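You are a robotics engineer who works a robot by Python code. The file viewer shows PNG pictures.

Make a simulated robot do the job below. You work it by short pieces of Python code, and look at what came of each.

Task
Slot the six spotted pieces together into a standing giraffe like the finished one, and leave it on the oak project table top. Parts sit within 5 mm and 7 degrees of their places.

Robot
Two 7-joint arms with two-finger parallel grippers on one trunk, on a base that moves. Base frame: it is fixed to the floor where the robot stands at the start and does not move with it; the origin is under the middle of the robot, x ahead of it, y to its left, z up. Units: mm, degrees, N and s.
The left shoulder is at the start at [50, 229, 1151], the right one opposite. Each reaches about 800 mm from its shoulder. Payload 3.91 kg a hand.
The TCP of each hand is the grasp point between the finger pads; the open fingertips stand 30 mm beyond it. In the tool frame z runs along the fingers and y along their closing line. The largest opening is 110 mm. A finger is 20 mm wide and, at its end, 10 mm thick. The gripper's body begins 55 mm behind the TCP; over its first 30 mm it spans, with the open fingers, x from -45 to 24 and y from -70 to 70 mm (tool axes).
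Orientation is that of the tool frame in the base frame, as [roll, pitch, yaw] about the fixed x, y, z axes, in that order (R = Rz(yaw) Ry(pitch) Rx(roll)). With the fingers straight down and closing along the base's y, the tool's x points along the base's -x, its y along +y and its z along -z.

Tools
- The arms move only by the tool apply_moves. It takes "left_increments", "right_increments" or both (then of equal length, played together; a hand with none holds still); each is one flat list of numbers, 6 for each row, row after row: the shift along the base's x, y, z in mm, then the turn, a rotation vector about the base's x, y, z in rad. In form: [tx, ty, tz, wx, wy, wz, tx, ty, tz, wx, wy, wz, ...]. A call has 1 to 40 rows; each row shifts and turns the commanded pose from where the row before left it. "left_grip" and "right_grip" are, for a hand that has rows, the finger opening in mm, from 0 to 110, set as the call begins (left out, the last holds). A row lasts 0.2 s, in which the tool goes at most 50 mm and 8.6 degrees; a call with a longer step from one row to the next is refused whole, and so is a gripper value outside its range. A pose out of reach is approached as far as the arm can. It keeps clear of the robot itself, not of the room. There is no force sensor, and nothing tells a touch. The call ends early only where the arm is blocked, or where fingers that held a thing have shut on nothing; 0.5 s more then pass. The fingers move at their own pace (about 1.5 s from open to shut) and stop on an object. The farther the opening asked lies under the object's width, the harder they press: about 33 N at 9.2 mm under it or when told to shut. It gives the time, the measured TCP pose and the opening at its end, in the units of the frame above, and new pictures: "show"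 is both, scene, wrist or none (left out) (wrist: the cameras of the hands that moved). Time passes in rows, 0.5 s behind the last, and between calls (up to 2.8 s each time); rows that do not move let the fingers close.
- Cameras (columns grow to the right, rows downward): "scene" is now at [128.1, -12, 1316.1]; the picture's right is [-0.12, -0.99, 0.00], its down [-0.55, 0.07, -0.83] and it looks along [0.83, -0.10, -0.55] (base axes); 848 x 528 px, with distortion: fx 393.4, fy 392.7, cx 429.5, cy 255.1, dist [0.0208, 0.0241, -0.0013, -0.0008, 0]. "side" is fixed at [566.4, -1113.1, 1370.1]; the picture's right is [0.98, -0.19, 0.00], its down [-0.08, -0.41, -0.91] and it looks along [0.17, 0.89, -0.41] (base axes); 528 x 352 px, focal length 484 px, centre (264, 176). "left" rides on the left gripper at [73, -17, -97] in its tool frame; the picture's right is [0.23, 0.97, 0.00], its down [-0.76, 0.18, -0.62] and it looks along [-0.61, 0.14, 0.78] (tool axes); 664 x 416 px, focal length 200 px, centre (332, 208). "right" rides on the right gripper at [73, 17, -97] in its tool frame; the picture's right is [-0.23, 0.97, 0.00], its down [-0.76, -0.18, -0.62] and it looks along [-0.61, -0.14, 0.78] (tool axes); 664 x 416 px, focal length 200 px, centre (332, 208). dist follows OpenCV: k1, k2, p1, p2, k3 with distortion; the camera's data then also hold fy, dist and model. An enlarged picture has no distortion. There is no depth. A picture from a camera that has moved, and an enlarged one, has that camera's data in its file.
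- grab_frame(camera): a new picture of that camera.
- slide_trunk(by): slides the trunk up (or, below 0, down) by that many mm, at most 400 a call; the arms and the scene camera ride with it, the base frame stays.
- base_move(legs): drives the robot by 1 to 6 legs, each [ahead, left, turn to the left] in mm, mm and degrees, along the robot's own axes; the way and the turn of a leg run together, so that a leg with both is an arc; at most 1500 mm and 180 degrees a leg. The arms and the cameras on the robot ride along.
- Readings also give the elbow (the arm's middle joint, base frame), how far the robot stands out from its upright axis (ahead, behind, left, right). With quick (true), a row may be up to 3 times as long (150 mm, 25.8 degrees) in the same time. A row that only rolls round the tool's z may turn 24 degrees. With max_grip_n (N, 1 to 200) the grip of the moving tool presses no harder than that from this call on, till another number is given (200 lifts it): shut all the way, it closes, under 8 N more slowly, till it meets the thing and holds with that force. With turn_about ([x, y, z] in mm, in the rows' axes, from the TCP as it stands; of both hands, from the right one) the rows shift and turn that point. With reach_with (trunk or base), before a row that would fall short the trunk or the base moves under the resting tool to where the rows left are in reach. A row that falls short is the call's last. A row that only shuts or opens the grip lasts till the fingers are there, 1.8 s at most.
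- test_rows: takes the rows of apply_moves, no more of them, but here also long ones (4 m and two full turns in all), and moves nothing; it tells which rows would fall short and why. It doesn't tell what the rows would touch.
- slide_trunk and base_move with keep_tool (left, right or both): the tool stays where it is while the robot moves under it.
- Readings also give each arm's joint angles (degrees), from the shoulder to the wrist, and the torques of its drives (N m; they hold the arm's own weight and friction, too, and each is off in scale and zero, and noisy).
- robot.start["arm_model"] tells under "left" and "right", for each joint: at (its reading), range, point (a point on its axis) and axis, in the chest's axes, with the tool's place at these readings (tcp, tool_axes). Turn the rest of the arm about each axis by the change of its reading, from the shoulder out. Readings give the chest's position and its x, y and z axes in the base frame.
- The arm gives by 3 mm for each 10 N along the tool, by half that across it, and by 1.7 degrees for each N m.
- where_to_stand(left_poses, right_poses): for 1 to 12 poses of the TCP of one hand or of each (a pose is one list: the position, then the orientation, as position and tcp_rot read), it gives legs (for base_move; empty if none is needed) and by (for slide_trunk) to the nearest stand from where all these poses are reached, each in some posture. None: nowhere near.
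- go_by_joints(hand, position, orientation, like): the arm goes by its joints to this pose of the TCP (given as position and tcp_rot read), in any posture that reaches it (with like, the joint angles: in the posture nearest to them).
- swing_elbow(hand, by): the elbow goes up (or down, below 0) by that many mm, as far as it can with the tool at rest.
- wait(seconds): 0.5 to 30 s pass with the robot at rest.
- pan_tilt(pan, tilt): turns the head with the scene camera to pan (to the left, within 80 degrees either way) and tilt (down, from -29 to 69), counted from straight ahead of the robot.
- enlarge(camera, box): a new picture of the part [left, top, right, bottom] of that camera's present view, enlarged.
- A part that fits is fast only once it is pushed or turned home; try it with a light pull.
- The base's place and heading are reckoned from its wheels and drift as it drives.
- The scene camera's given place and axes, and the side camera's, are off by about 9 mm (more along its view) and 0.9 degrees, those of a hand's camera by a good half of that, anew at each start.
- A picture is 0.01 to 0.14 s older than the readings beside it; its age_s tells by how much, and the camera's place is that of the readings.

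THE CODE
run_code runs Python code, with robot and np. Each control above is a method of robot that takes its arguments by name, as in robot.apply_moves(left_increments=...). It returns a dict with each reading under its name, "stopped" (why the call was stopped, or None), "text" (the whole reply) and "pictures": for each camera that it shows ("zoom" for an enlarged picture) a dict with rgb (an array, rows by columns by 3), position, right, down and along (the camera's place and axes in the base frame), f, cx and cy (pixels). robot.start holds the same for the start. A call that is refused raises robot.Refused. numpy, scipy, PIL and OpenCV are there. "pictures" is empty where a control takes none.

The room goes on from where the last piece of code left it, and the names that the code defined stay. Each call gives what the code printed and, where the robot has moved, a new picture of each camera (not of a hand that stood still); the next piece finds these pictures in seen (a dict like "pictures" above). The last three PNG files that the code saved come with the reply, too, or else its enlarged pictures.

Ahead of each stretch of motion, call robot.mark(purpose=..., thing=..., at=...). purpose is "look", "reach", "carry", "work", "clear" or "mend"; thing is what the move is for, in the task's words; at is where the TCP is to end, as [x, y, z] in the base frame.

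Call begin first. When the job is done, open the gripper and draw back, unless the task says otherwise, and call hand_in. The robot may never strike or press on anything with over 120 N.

Request:
begin()

```text
The code runs in /workdir/runs/start0.
clock: 0.0
left_position: [489.5, 152.9, 1175.2]
left_tcp_rot: [-180.0, 0.1, -180.0]
left_opening: 110.1
left_joint angles: [120.7, 30.1, -97.2, 79.7, -65.3, 102.8, -129.2]
left_joint torques: [14.12, -1.03, 5.24, -2.47, -0.02, 0.0, 0.11]
left_elbow: [291.7, 366.5, 1292.8]
right_position: [377.7, -177.2, 1108.4]
right_tcp_rot: [179.9, 0.0, -180.0]
right_opening: 109.9
right_joint angles: [91.7, 43.9, -62.6, 114.7, -76.0, 115.2, -105.7]
right_joint torques: [10.09, 0.69, 6.05, -2.66, 0.07, 0.01, -0.1]
right_elbow: [285.0, -432.3, 1168.7]
trunk travel left (down, up): [-371.0, 132.0]
robot x, y, heading: [-0.5, 0.0, -0.1]
stands out: [536.0, 295.0, 433.0, 500.0]
chest position: [0.4, -0.5, 1150.1]
chest axes: [[1.0, 0.0, 0.0], [0.0, 1.0, 0.0], [0.0, 0.0, 1.0]]
head pan, tilt: [-6.9, 33.4]
at 0 s; pictures: scene, right, left, side
```

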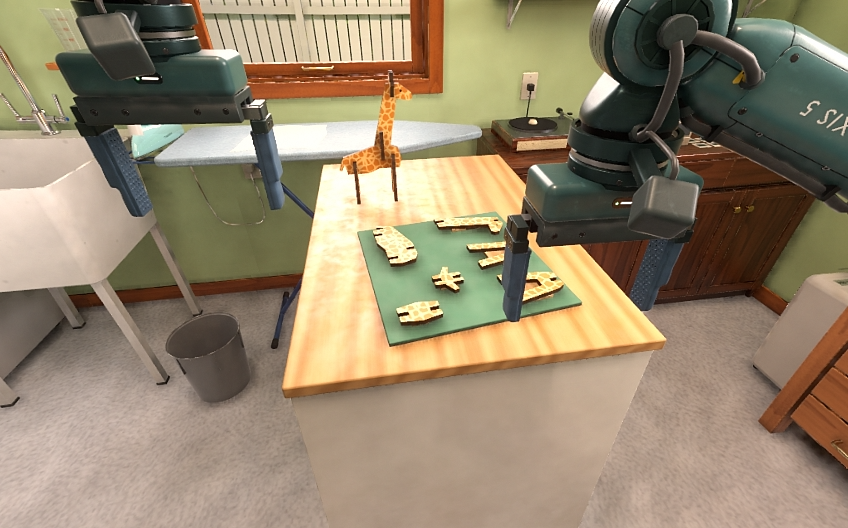

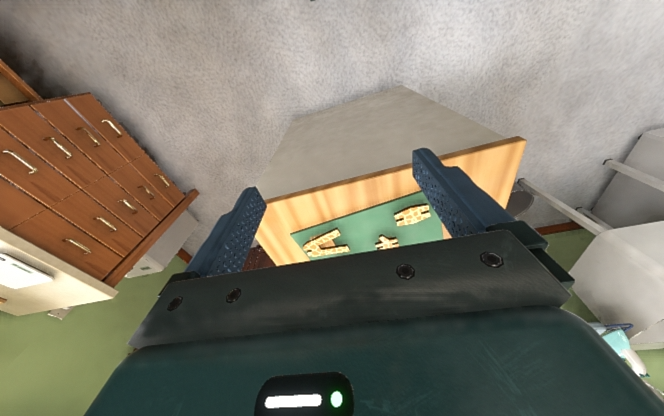

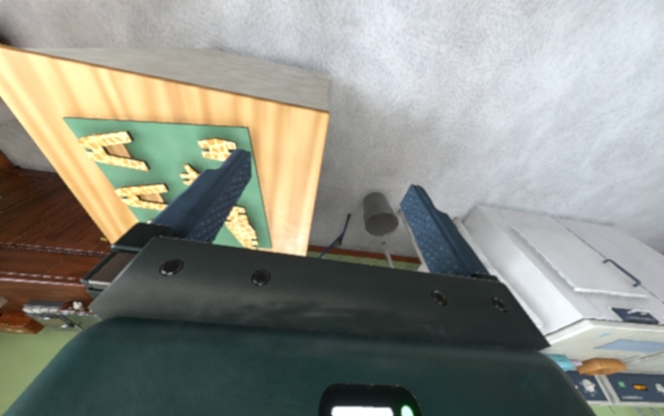

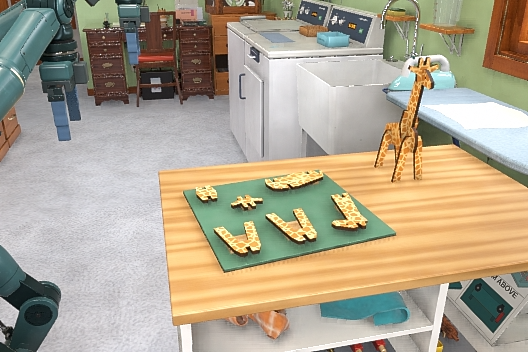

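```python
from PIL import Image
print(robot.start.keys())
print(robot.start['arm_model'])
def sv(p,name):
    Image.fromarray(np.asarray(p['rgb']).astype(np.uint8)).save(name)
a=robot.enlarge(camera='scene',box=[310,60,450,215]); sv(a['pictures']['zoom'],'a.png')
b=robot.enlarge(camera='side',box=[350,45,460,195]); sv(b['pictures']['zoom'],'b.png')
c=robot.enlarge(camera='side',box=[175,155,405,280]); sv(c['pictures']['zoom'],'c.png')
for q in (a,b,c):
    print({k:(v if k!='rgb' else v.shape) for k,v in q['pictures']['zoom'].items()})
print(a['text'])
```

```text
dict_keys(['stopped', 'text', 'clock', 'left_position', 'left_tcp_rot', 'left_opening', 'left_joint angles', 'left_joint torques', 'left_elbow', 'right_position', 'right_tcp_rot', 'right_opening', 'right_joint angles', 'right_joint torques', 'right_elbow', 'trunk travel left (down, up)', 'robot x, y, heading', 'stands out', 'chest position', 'chest axes', 'head pan, tilt', 'pictures', 'arm_model'])
{'left': {'at': [120.73, 30.05, -97.23, 79.74, -65.25, 102.78, -129.16], 'range': [[-66.0, 170.0], [-23.0, 147.0], [-147.0, 147.0], [2.0, 144.0], [-164.0, 164.0], [-115.0, 115.0], [-172.0, 172.0]], 'point': [[50.0, 164.6, 0.0], [50.0, 229.0, 0.0], [119.2, 275.6, 41.1], [290.5, 367.1, 140.0], [362.5, 307.4, 169.5], [488.2, 153.3, 214.8], [488.3, 153.3, 159.8]], 'axis': [[0.0, -1.0, 0.0], [-0.5109, 0.0, 0.8596], [-0.7441, -0.5008, -0.4422], [0.4527, 0.109, -0.885], [-0.6161, 0.7557, -0.2221], [0.7749, 0.6321, 0.0012], [-0.0015, 0.0, 1.0]], 'slides': [False, False, False, False, False, False, False], 'tcp': [488.5, 153.3, 24.8], 'tool_axes': [[-1.0, -0.0007, -0.0015], [-0.0007, 1.0, 0.0], [0.0015, 0.0, -1.0]]}, 'right': {'at': [91.66, 43.89, -62.59, 114.75, -75.99, 115.16, -105.69], 'range': [[-66.0, 170.0], [-23.0, 147.0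], [-147.0, 147.0], [2.0, 144.0], [-164.0, 164.0], [-115.0, 115.0], [-172.0, 172.0]], 'point': [[50.0, -164.6, 0.0], [50.0, -229.0, 0.0], [117.0, -293.5, 1.9], [285.4, -431.1, 16.1], [327.0, -354.7, 61.3], [377.0, -177.0, 148.0], [377.0, -177.0, 93.0]], 'axis': [[0.0, -1.0, 0.0], [0.0291, 0.0, -0.9996], [0.7204, -0.6933, 0.0209], [-0.3448, -0.3317, 0.8781], [0.2449, 0.8713, 0.4253], [-0.9627, 0.2706, 0.0], [0.0, 0.0001, -1.0]], 'slides': [False, False, False, False, False, False, False], 'tcp': [377.0, -176.9, -42.0], 'tool_axes': [[-1.0, 0.0002, 0.0], [0.0002, 1.0, 0.0001], [0.0, 0.0001, -1.0]]}}
{'position': array([ 128.1,  -12. , 1316.1]), 'right': array([-0.1209, -0.9927,  0.    ]), 'down': array([-0.5464,  0.0665, -0.8349]), 'along': array([ 0.8288, -0.1009, -0.5504]), 'f': 1347.4, 'cx': 592.8, 'cy': 663.8, 'age_s': 0.031, 'rgb': (527, 848, 3)}
{'position': array([  566.4, -1113.1,  1370.1]), 'right': array([ 0.9823, -0.1875,  0.    ]), 'down': array([-0.0776, -0.4066, -0.9103]), 'along': array([ 0.1707,  0.8942, -0.4139]), 'f': 1134.7, 'cx': -66.9, 'cy': 307.4, 'age_s': 0.047, 'rgb': (352, 528, 3)}
{'position': array([  566.4, -1113.1,  1370.1]), 'right': array([ 0.9823, -0.1875,  0.    ]), 'down': array([-0.0776, -0.4066, -0.9103]), 'along': array([ 0.1707,  0.8942, -0.4139]), 'f': 1110.1, 'cx': 204.3, 'cy': 80.7, 'age_s': 0.047, 'rgb': (352, 528, 3)}
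3.43 times; it has an f, cx and cy of its own
at 0 s; pictures: a.png, b.png, c.png
```

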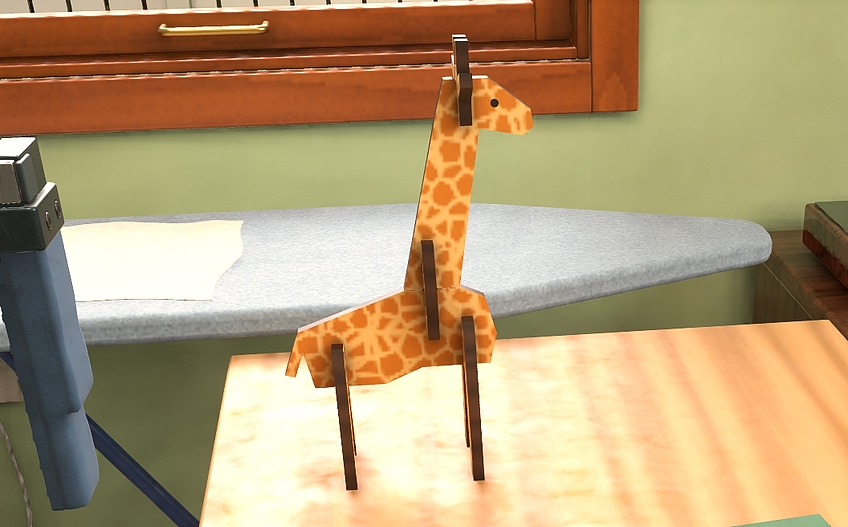

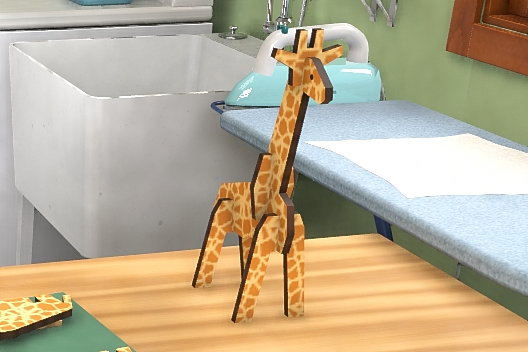

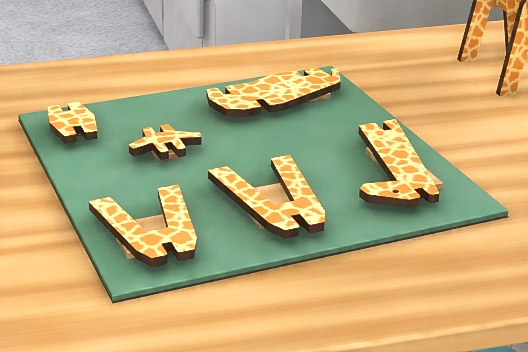

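```python
Z={}
def zoom(cam,box,name,save=True):
    r=robot.enlarge(camera=cam,box=box); p=r['pictures']['zoom']; Z[name]=p
    if save: sv(p,name+'.png')
    return p
zoom('scene',[350,200,590,350],'mat0')
zoom('scene',[365,205,505,292],'mat1')
zoom('scene',[385,255,525,342],'mat2')
```

```text
at 0 s; pictures: mat0.png, mat1.png, mat2.png
```

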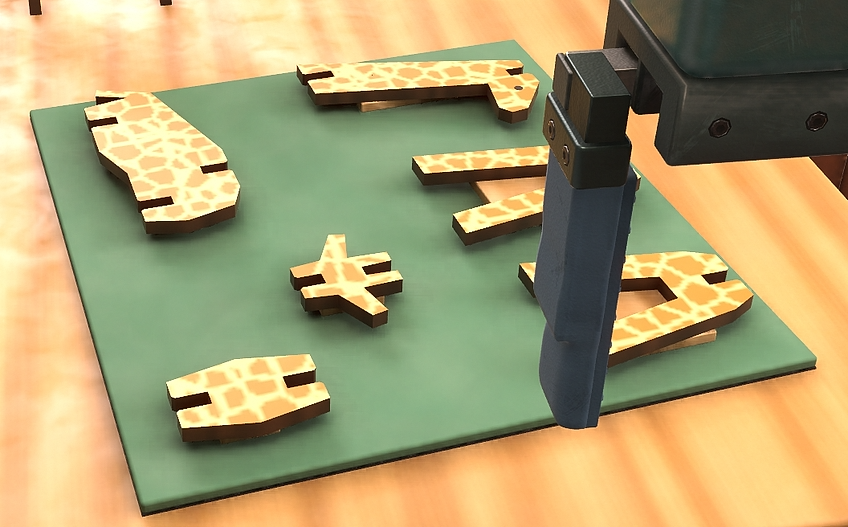

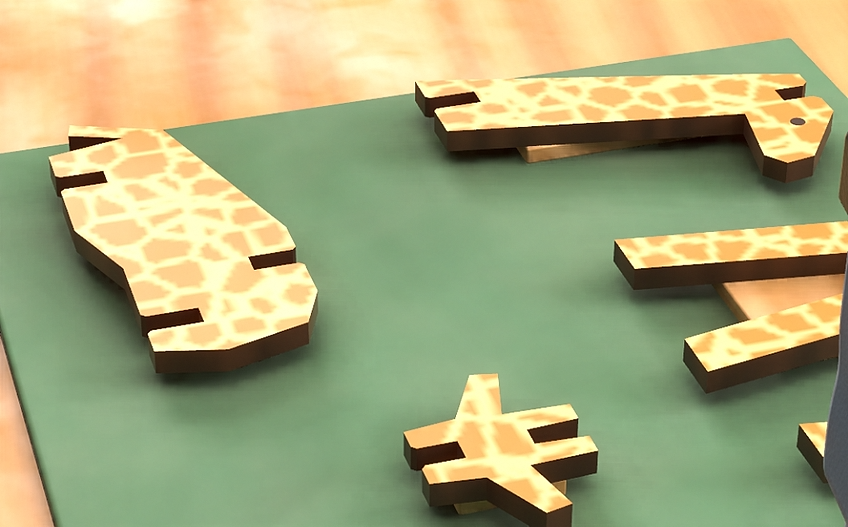

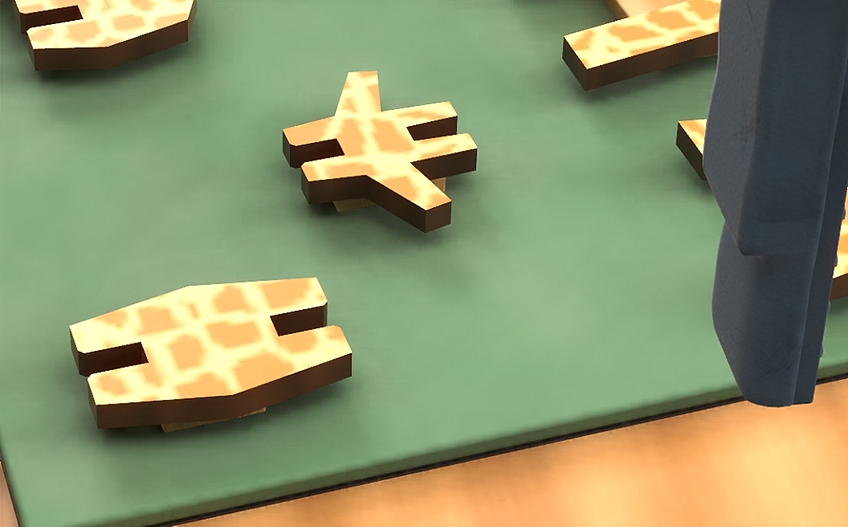

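```python
zoom('scene',[310,125,450,212],'g0')
zoom('side',[360,120,448,184],'g1')
zoom('side',[375,50,463,109],'g2')
```

```text
at 0 s; pictures: g0.png, g1.png, g2.png
```

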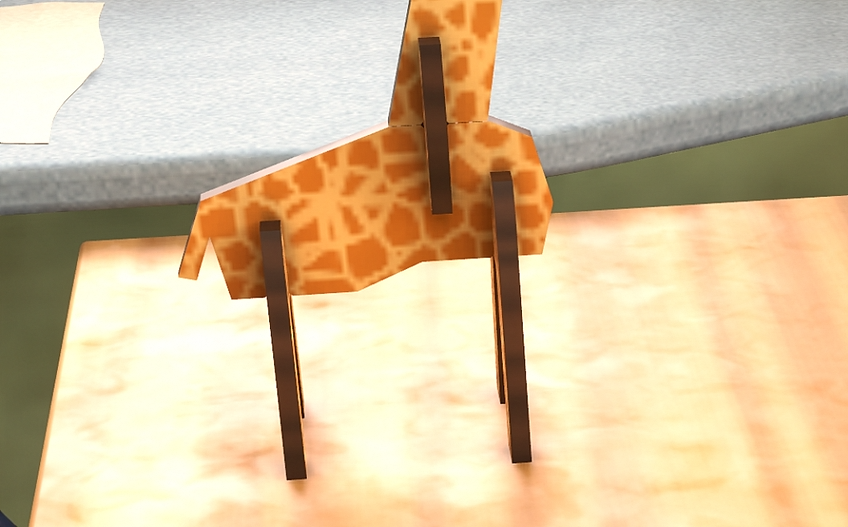

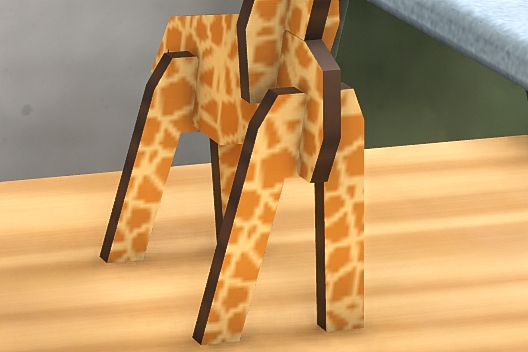

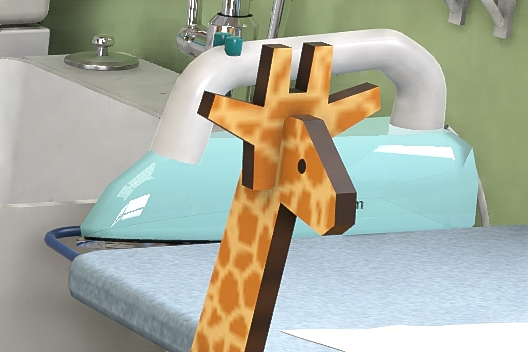

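```python
import cv2
from scipy.spatial.transform import Rotation as Rot
from scipy.optimize import least_squares
np.set_printoptions(precision=2,suppress=True,linewidth=160)
S0=robot.start['pictures']
for k,p in S0.items(): print(k,{kk:(v if kk!='rgb' else v.shape) for kk,v in p.items()})
def Rc(p): return np.array([p['right'],p['down'],p['along']],float).T
def ray(p,uv):
    if p.get('dist') is not None:
        K=np.array([[p['f'],0,p['cx']],[0,p.get('fy',p['f']),p['cy']],[0,0,1.]])
        x=cv2.undistortPoints(np.array([[uv]],float),K,np.array(p['dist'],float))[0,0]
    else: x=np.array([(uv[0]-p['cx'])/p['f'],(uv[1]-p['cy'])/p['f']])
    d=Rc(p)@np.array([x[0],x[1],1.]); return np.array(p['position'],float),d/np.linalg.norm(d)
def proj(p,X):
    X=np.atleast_2d(np.array(X,float)); c=(X-np.array(p['position']))@Rc(p)
    if p.get('dist') is not None:
        K=np.array([[p['f'],0,p['cx']],[0,p.get('fy',p['f']),p['cy']],[0,0,1.]])
        return cv2.projectPoints(c,np.zeros(3),np.zeros(3),K,np.array(p['dist'],float))[0][:,0]
    return np.c_[p['f']*c[:,0]/c[:,2]+p['cx'],p['f']*c[:,1]/c[:,2]+p['cy']]
def onz(p,uv,z):
    o,d=ray(p,uv); return o+d*(z-o[2])/d[2]
def tri(obs):
    A=np.zeros((3,3));b=np.zeros(3);rs=[ray(p,uv) for p,uv in obs]
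    for o,d in rs:
        M=np.eye(3)-np.outer(d,d);A+=M;b+=M@o
    X=np.linalg.solve(A,b)
    return X,[round(float(np.linalg.norm(np.cross(X-o,d))),1) for o,d in rs]
sc,sd,lf,rt=S0['scene'],S0['side'],S0['left'],S0['right']
print('mat')
print(tri([(sc,(391,345)),(sd,(183,191)),(lf,(248,127))]))
print(tri([(sc,(581,303)),(sd,(224,271)),(lf,(64,118)),(rt,(290,234))]))
print(tri([(sc,(496,212)),(sd,(396,234))]))
print(tri([(sc,(359,232)),(sd,(320,169)),(lf,(271,247))]))
print('table')
print(tri([(sc,(283,390)),(sd,(159,171)),(lf,(329,113)),(rt,(526,139))]))
print(tri([(sc,(666,341)),(sd,(172,318))]))
print(tri([(sc,(323,165)),(sd,(452,144))]))
print('giraffe feet')
print(tri([(Z['g0'],(531,462)),(Z['g1'],(202,345))]))
print(tri([(Z['g0'],(306,478)),(Z['g1'],(108,263))]))
```

```text
scene {'position': array([ 128.1,  -12. , 1316.1]), 'right': array([-0.12, -0.99,  0.  ]), 'down': array([-0.55,  0.07, -0.83]), 'along': array([ 0.83, -0.1 , -0.55]), 'f': 393.4, 'cx': 429.5, 'cy': 255.1, 'fy': 392.7, 'dist': array([ 0.02,  0.02, -0.  , -0.  ,  0.  ]), 'model': 'radial', 'age_s': 0.031, 'rgb': (528, 848, 3)}
right {'position': array([ 304.2, -160.2, 1205.9]), 'right': array([ 0.23,  0.97, -0.  ]), 'down': array([ 0.76, -0.18,  0.62]), 'along': array([ 0.61, -0.14, -0.78]), 'f': 199.5, 'cx': 332.0, 'cy': 208.0, 'age_s': 0.052, 'rgb': (416, 664, 3)}
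left {'position': array([ 414.4,  137.9, 1272. ]), 'right': array([-0.23,  0.97,  0.  ]), 'down': array([0.76, 0.18, 0.62]), 'along': array([ 0.61,  0.14, -0.78]), 'f': 199.5, 'cx': 332.0, 'cy': 208.0, 'age_s': 0.028, 'rgb': (416, 664, 3)}
side {'position': array([  566.4, -1113.1,  1370.1]), 'right': array([ 0.98, -0.19,  0.  ]), 'down': array([-0.08, -0.41, -0.91]), 'along': array([ 0.17,  0.89, -0.41]), 'f': 483.6, 'cx': 264.0, 'cy': 176.0, 'age_s': 0.047, 'rgb': (352, 528, 3)}
mat
(array([577.68,  -5.59, 839.98]), [7.2, 8.7, 2.3])
(array([ 642.04, -357.77,  841.53]), [5.6, 12.3, 5.7, 6.6])
(array([1011.3 , -296.14,  840.27]), [8.3, 8.3])
(array([950.29,  57.02, 842.65]), [5.6, 7.1, 2.7])
table
(array([514.98, 155.17, 833.35]), [7.9, 10.0, 0.8, 6.5])
(array([ 542.54, -462.61,  829.44]), [8.6, 8.6])
(array([1421.82,  185.7 ,  836.22]), [7.6, 7.6])
giraffe feet
(array([1117.08,  -46.48,  835.12]), [7.6, 7.6])
(array([1111.75,   54.75,  835.34]), [7.9, 7.9])
at 0 s; pictures: none, as the robot has not moved
```

```python
m0=Z['mat0']
C={'body':onz(m0,(165,160),862),'neck':onz(m0,(420,80),862),'legF':onz(m0,(520,185),862),'legN':onz(m0,(640,300),862),'ears':onz(m0,(345,275),862),'conn':onz(m0,(248,390),862)}
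print(C)
SZ={'scene':(848,528),'side':(528,352),'left':(664,416),'right':(664,416)}
def zoom_at(cam,p,X,name,k=6,save=True):
    u,v=proj(p,X)[0]; W,H=SZ[cam]; w,h=W/k,H/k
    l=min(max(u-w/2,0),W-w); t=min(max(v-h/2,0),H-h)
    return zoom(cam,[int(round(l)),int(round(t)),int(round(l+w)),int(round(t+h))],name,save)
for n,X in C.items():
    for cam in ('scene','side','left','right'):
        zoom_at(cam,S0[cam],X,f's0_{cam}_{n}',save=False)
def sheet(names,fn,cols=3,scale=1):
    ims=[np.asarray(Z[n]['rgb'] if isinstance(n,str) else n) for n in names]
    h=max(i.shape[0] for i in ims);w=max(i.shape[1] for i in ims)
    rows=(len(ims)+cols-1)//cols
    o=np.zeros((rows*h,cols*w,3),np.uint8)
    for i,im in enumerate(ims): o[(i//cols)*h:(i//cols)*h+im.shape[0],(i%cols)*w:(i%cols)*w+im.shape[1]]=im
    if scale!=1:o=cv2.resize(o,None,fx=scale,fy=scale,interpolation=cv2.INTER_AREA if scale<1 else cv2.INTER_CUBIC)
    Image.fromarray(o).save(fn)
for cam in ('side','left','right'):
    sheet([f's0_{cam}_{n}' for n in C],f'sh_{cam}.png')
```

```text
{'body': array([857.97, -27.41, 862.  ]), 'neck': array([ 940.07, -205.43,  862.  ]), 'legF': array([ 803.6 , -238.58,  862.  ]), 'legN': array([ 685.8 , -272.59,  862.  ]), 'ears': array([ 726.92, -119.44,  862.  ]), 'conn': array([639.57, -57.19, 862.  ])}
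at 0 s; pictures: sh_side.png, sh_left.png, sh_right.png
```

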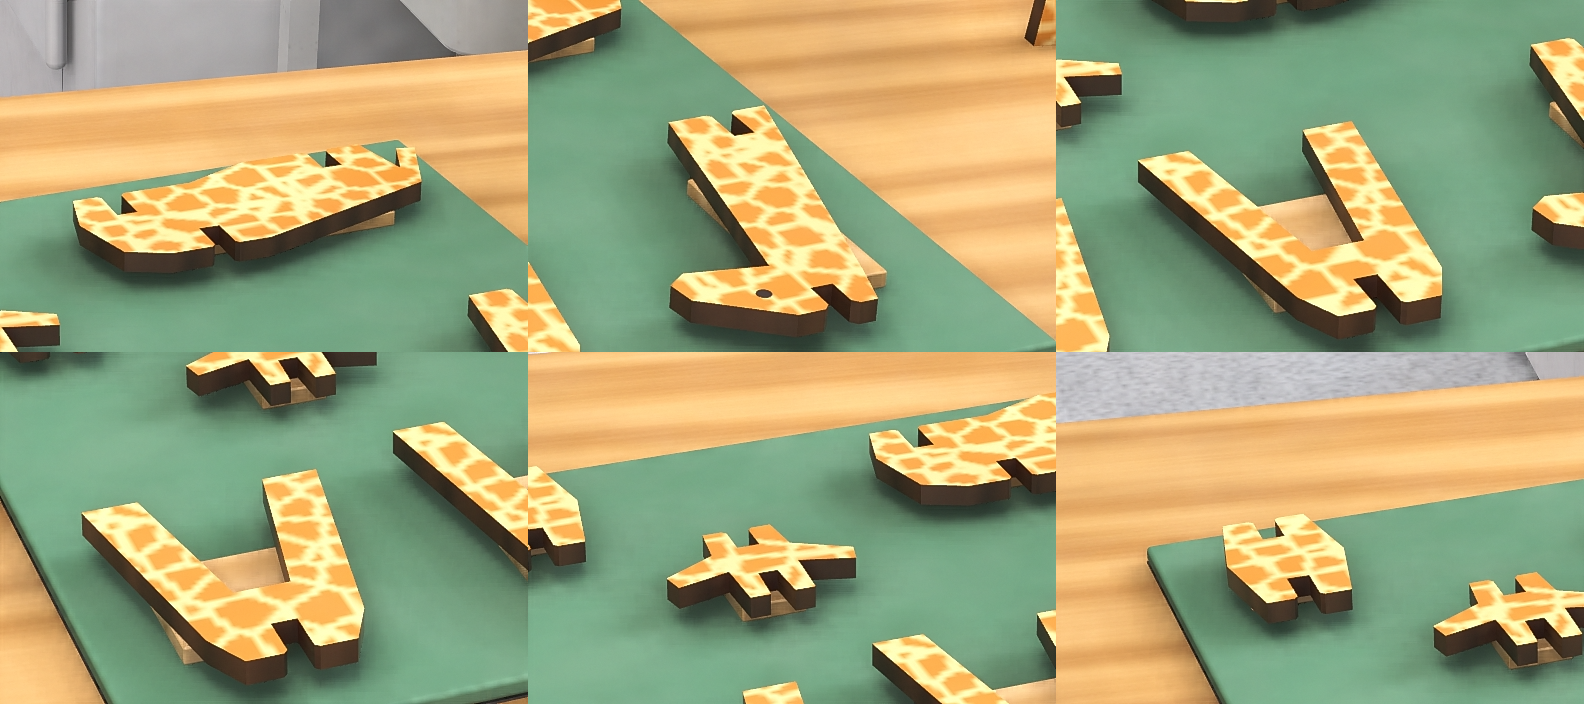

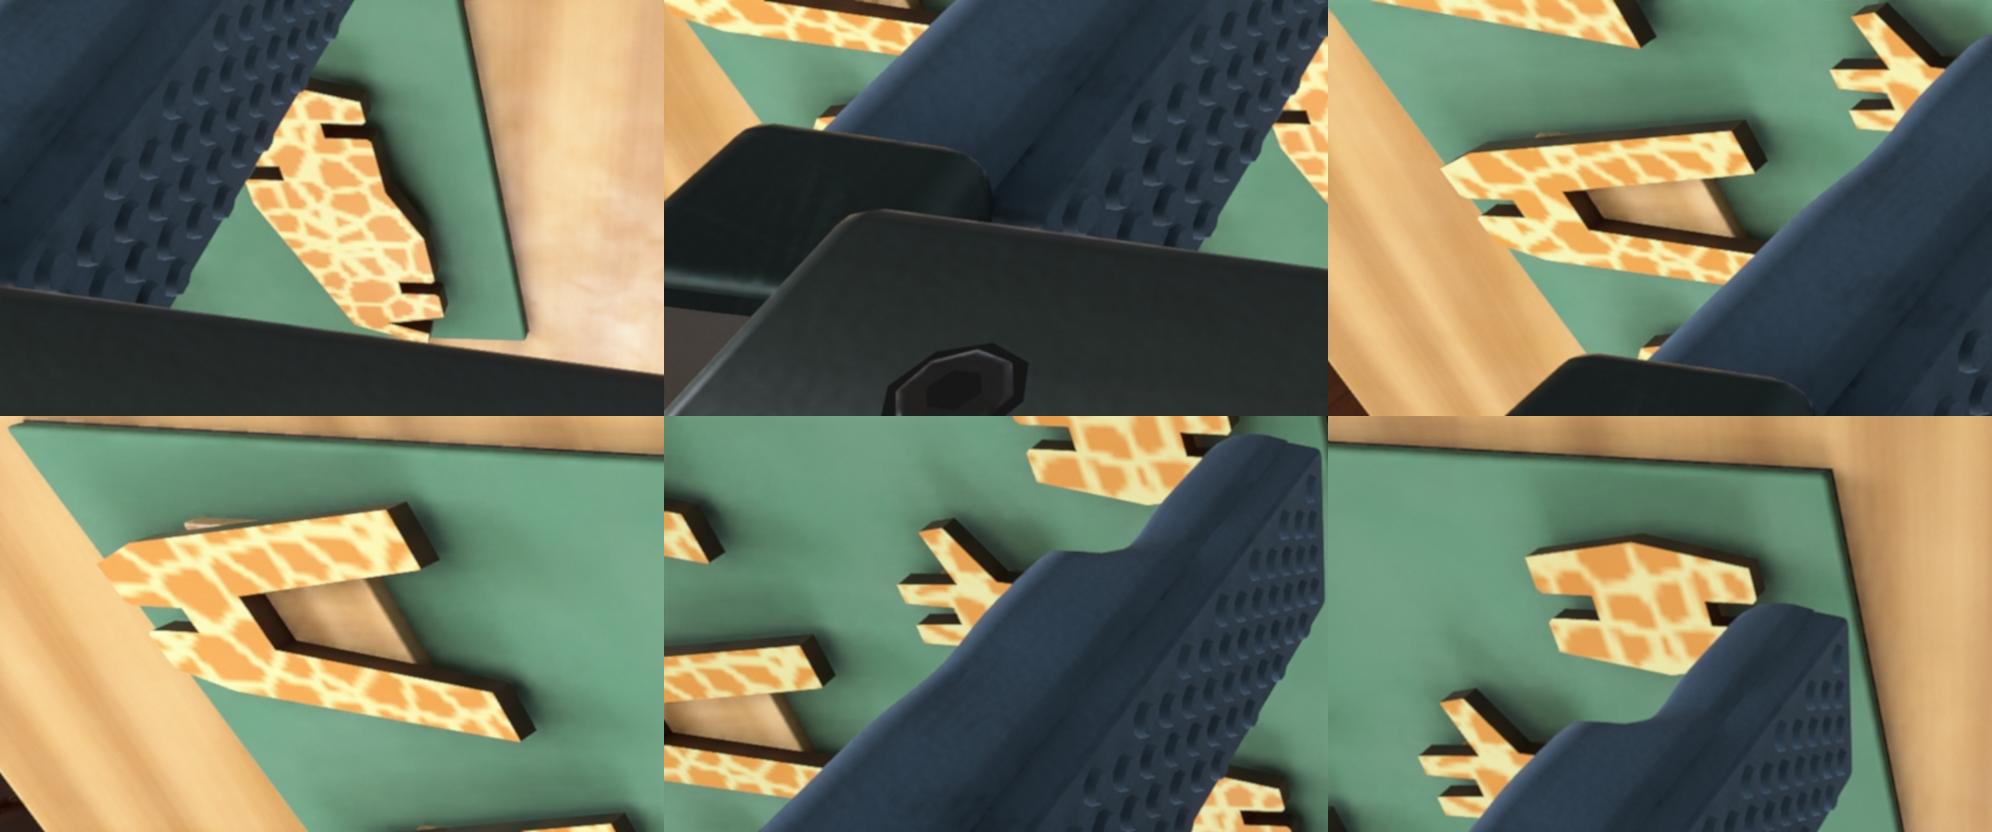

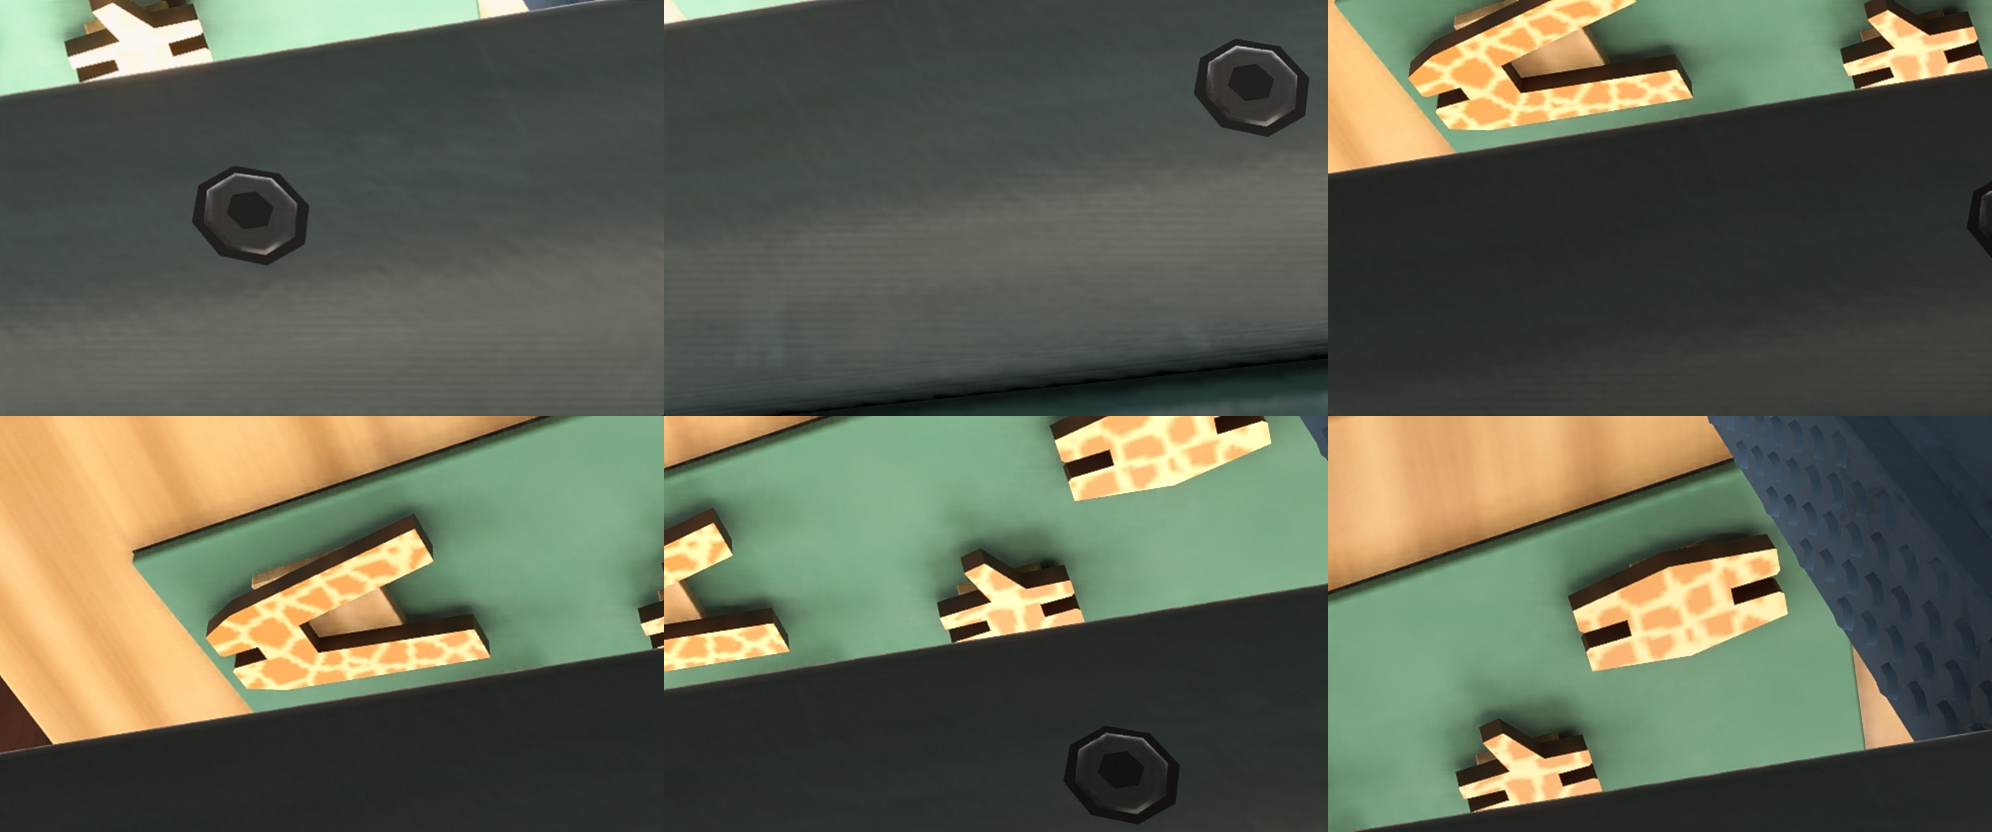

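```python
def rect(p,c,z=862,half=100,s=3):
    # picture: up = -y (piece up), right = -x
    n=int(2*half*s); g=(np.arange(n)+0.5)/s-half
    U,V=np.meshgrid(g,g)
    X=np.c_[c[0]-U.ravel(),c[1]+V.ravel(),np.full(n*n,z)]
    uv=proj(p,X).astype(np.float32)-0.5
    im=cv2.remap(np.asarray(p['rgb']),uv[:,0].reshape(n,n),uv[:,1].reshape(n,n),cv2.INTER_CUBIC)
    return im
sheet([rect(Z[f's0_scene_{n}'],C[n]) for n in C],'r1.png')
sheet([rect(Z[f's0_side_{n}'],C[n]) for n in C],'r2.png')
print({k:v for k,v in Z['s0_scene_body'].items() if k!='rgb'})
np.set_printoptions(precision=4,suppress=True,linewidth=160)
print({k:v for k,v in Z['s0_left_body'].items() if k!='rgb'})
import time
import os; print(os.cpu_count())
```

```text
{'position': array([ 128.1,  -12. , 1316.1]), 'right': array([-0.12, -0.99,  0.  ]), 'down': array([-0.55,  0.07, -0.83]), 'along': array([ 0.83, -0.1 , -0.55]), 'f': 2352.6, 'cx': 623.4, 'cy': 317.6, 'age_s': 0.031}
{'position': array([ 414.4,  137.9, 1272. ]), 'right': array([-0.2272,  0.9739,  0.0005]), 'down': array([0.7607, 0.1772, 0.6244]), 'along': array([ 0.6081,  0.1422, -0.781 ]), 'f': 1193.4, 'cx': 885.3, 'cy': 97.3, 'age_s': 0.028}
2
at 0 s; pictures: r1.png, r2.png
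```

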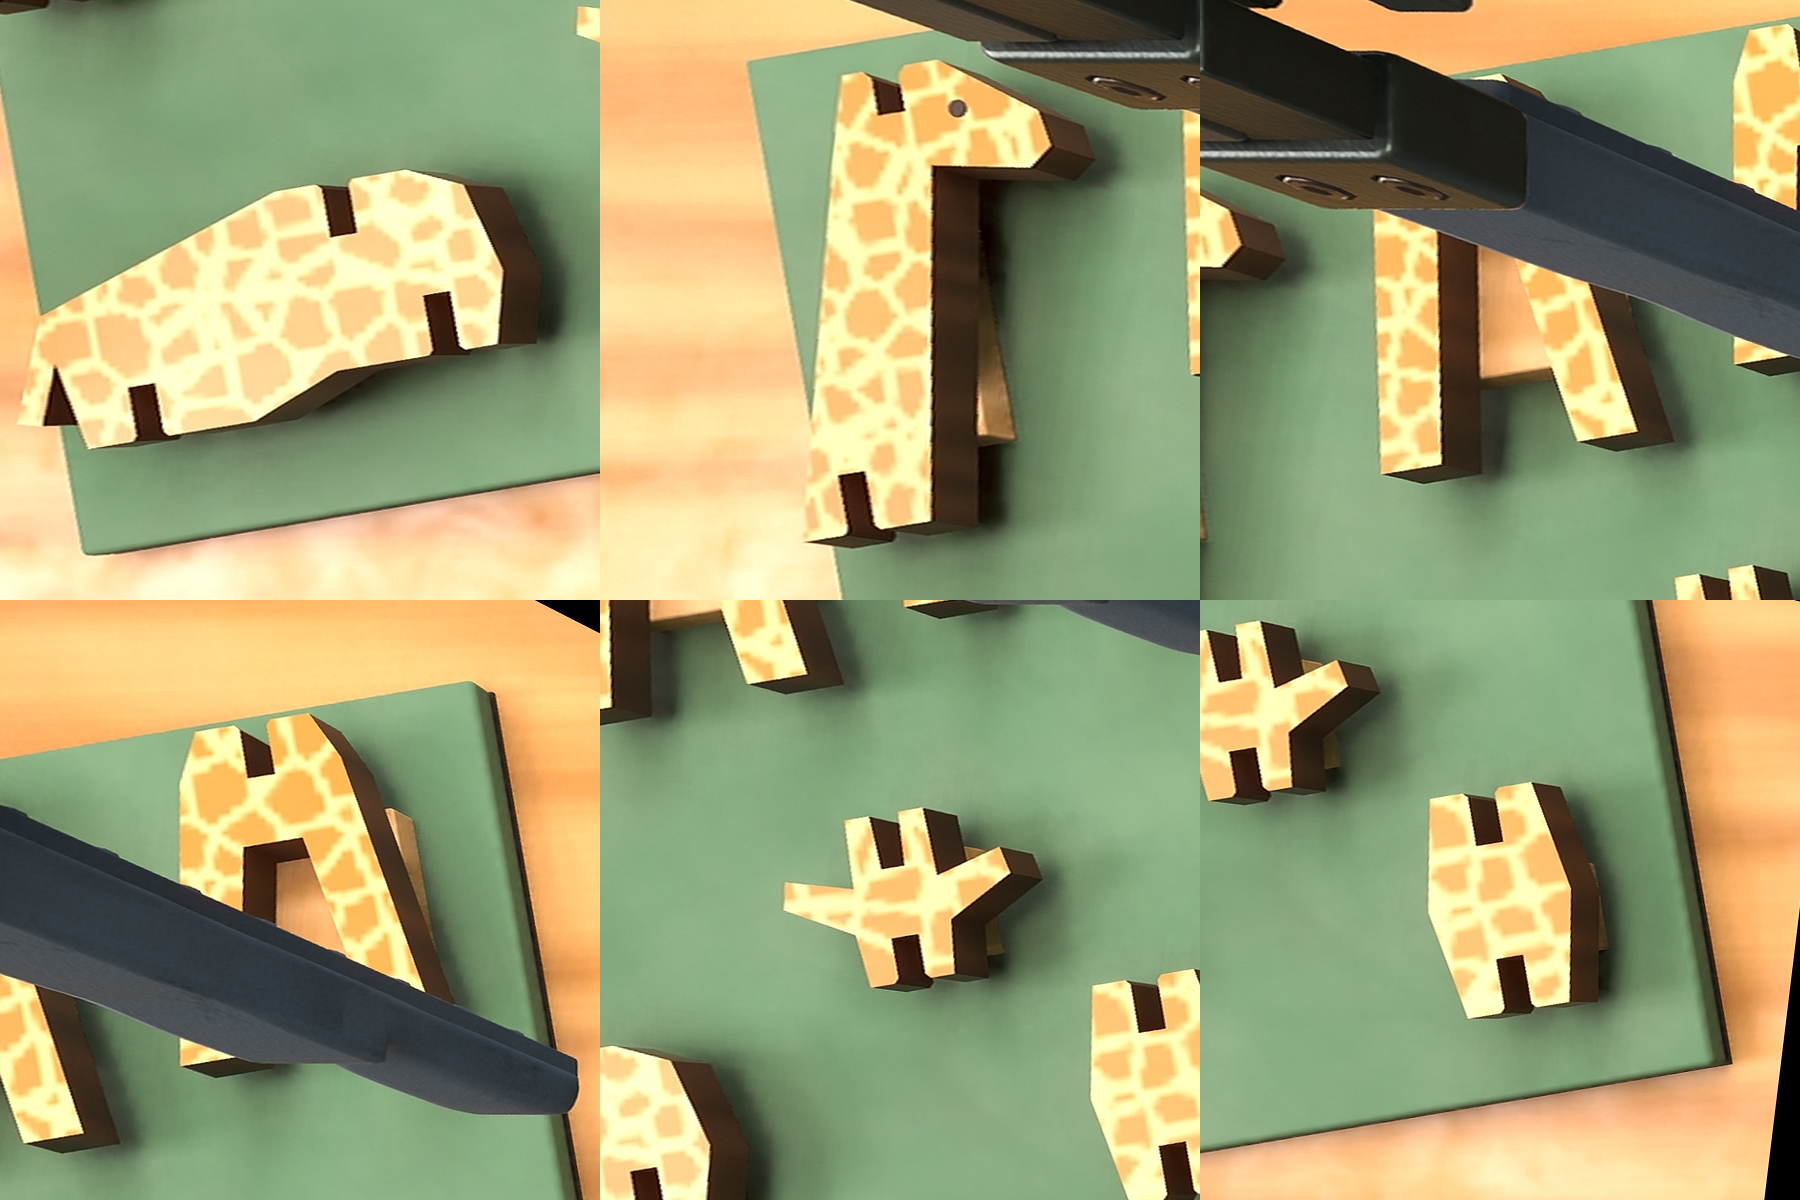

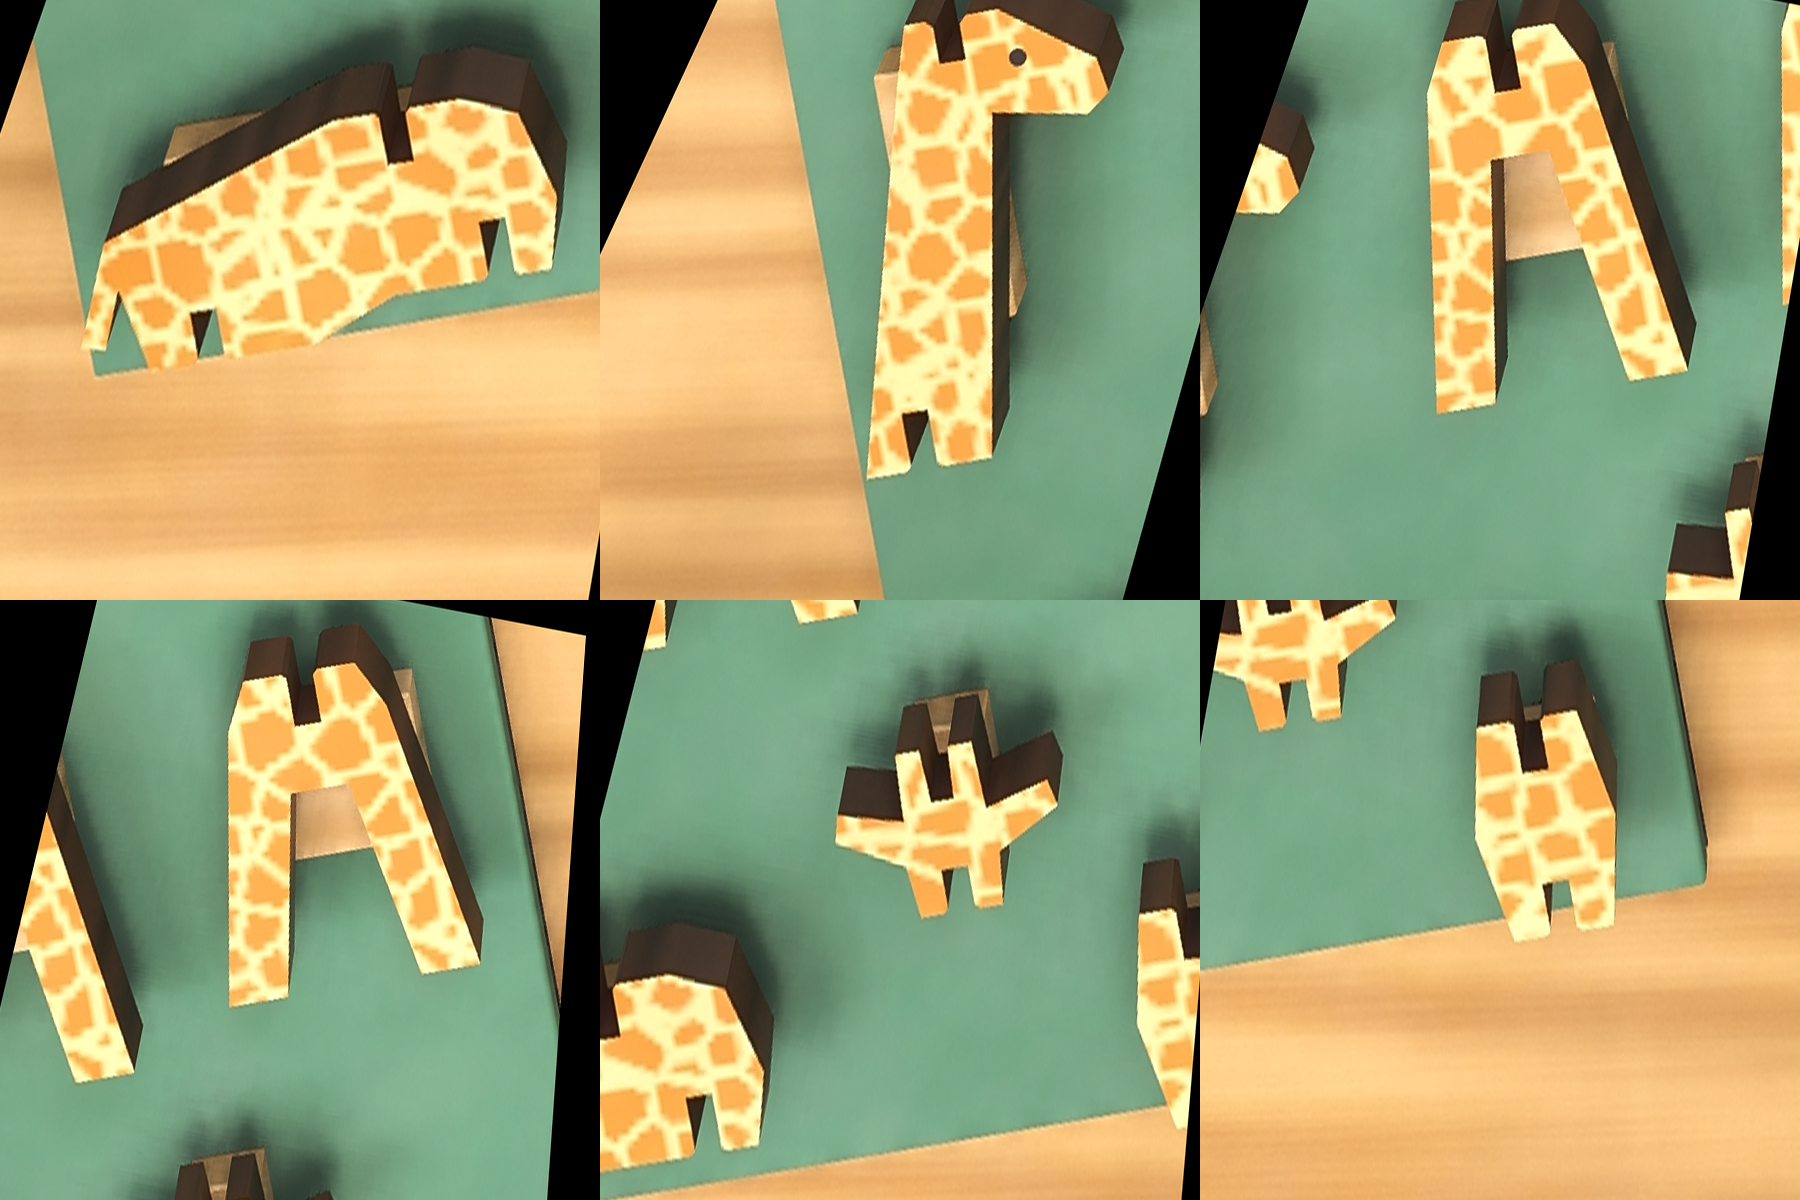

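```python
from scipy.ndimage import map_coordinates, gaussian_filter
from matplotlib.path import Path as _P
```

```text
Traceback (most recent call last):
  File "code7", line 3, in <module>
    from matplotlib.path import Path as _P
ModuleNotFoundError: No module named 'matplotlib'
at 0 s; pictures: none, as the robot has not moved
```

```python
np.set_printoptions(precision=2,suppress=True,linewidth=160)
def loc(pts,o,ang=10.):
    d=(np.array(pts,float)-o)/3; d[:,1]*=-1
    a=np.radians(ang); return d@np.array([[np.cos(a),-np.sin(a)],[np.sin(a),np.cos(a)]])
print('body',loc([(82,349),(104,350),(118,292),(150,370),(196,362),(190,313),(216,309),(226,357),(318,343),(398,295),(486,281),(479,222),(505,217),(517,275),(552,269),(557,194),(519,113),(459,98),(408,107),(413,160),(387,165),(376,113),(334,120),(105,243)],(211,359.5)).round(1).tolist())
print('neck',loc([(867,479),(909,472),(902,414),(928,409),(941,466),(992,457),(994,113),(1088,114),(1109,91),(1097,56),(1000,9),(962,16),(965,59),(939,64),(930,20),(904,25)],(925,469)).round(1).tolist())
print('legF',loc([(1437,414),(1495,404),(1492,160),(1550,151),(1630,381),(1688,370),(1586,63),(1553,23),(1513,30),(1521,88),(1494,93),(1482,36),(1442,42),(1427,92)],(1562.5,392)).round(1).tolist())
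print('legN',loc([(229,1007),(288,997),(291,794),(350,784),(422,974),(480,964),(388,704),(355,663),(315,670),(321,720),(294,725),(283,676),(244,682),(228,733)],(354.5,985.5)).round(1).tolist())
print('ears',loc([(921,918),(946,913),(942,870),(968,866),(977,908),(1003,904),(1001,849),(1058,806),(1047,779),(986,807),(972,741),(948,745),(954,797),(931,801),(919,750),(895,754),(903,820),(838,815),(836,844),(906,866)],(962,911)).round(1).tolist())
print('conn',loc([(1515,942),(1550,936),(1543,884),(1569,879),(1581,931),(1614,925),(1616,817),(1576,710),(1542,716),(1547,767),(1521,771),(1511,722),(1477,728),(1476,840)],(1565,933.5)).round(1).tolist())
```

```text
body [[-41.7, 10.9], [-34.6, 9.3], [-26.6, 27.5], [-20.6, 0.1], [-5.1, 0.0], [-4.2, 16.5], [4.6, 16.3], [5.1, -0.0], [36.1, -0.8], [65.1, 10.3], [94.8, 9.9], [95.9, 29.6], [104.8, 29.8], [105.3, 10.0], [117.2, 10.0], [123.2, 34.3], [115.4, 63.1], [96.5, 71.5], [79.3, 71.5], [77.9, 53.8], [69.0, 53.7], [68.4, 71.4], [54.2, 71.5], [-28.1, 44.4]]
neck [[-19.6, 0.1], [-5.4, -0.1], [-4.4, 19.4], [4.5, 19.5], [5.4, 0.1], [22.7, 0.1], [43.3, 112.9], [74.1, 107.1], [82.3, 113.4], [80.4, 125.6], [51.2, 146.7], [38.4, 146.6], [36.9, 132.3], [28.0, 132.1], [27.6, 147.1], [18.8, 147.0]]
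legF [[-42.5, 0.0], [-22.9, -0.0], [-9.7, 80.2], [9.8, 79.8], [22.8, -0.3], [42.5, -0.0], [26.8, 106.6], [18.2, 121.7], [4.7, 121.7], [4.0, 102.2], [-5.2, 102.1], [-5.8, 121.5], [-19.3, 121.9], [-27.1, 106.3]]
legN [[-42.4, 0.2], [-22.5, 0.1], [-9.8, 66.5], [10.2, 66.4], [22.8, -0.1], [42.4, -0.2], [27.3, 90.5], [18.8, 105.8], [5.3, 105.9], [4.4, 89.1], [-4.8, 89.0], [-5.6, 105.7], [-18.7, 106.0], [-26.9, 90.2]]
ears [[-13.9, 0.1], [-5.4, 0.3], [-4.2, 14.6], [4.6, 14.4], [5.1, 0.1], [13.9, -0.1], [16.4, 18.1], [37.6, 28.9], [35.5, 38.4], [13.9, 32.8], [13.1, 55.2], [5.0, 55.3], [4.0, 37.9], [-3.8, 37.9], [-4.8, 55.3], [-12.9, 55.4], [-14.1, 33.3], [-35.1, 38.7], [-37.5, 29.3], [-15.8, 18.0]]
conn [[-16.9, 0.1], [-5.1, 0.0], [-4.4, 17.5], [4.5, 17.7], [5.4, -0.1], [16.6, -0.0], [23.5, 35.3], [16.5, 72.7], [5.0, 72.7], [3.7, 55.7], [-5.0, 55.9], [-5.5, 72.6], [-17.0, 72.6], [-23.8, 35.8]]
at 0 s; pictures: none, as the robot has not moved
```

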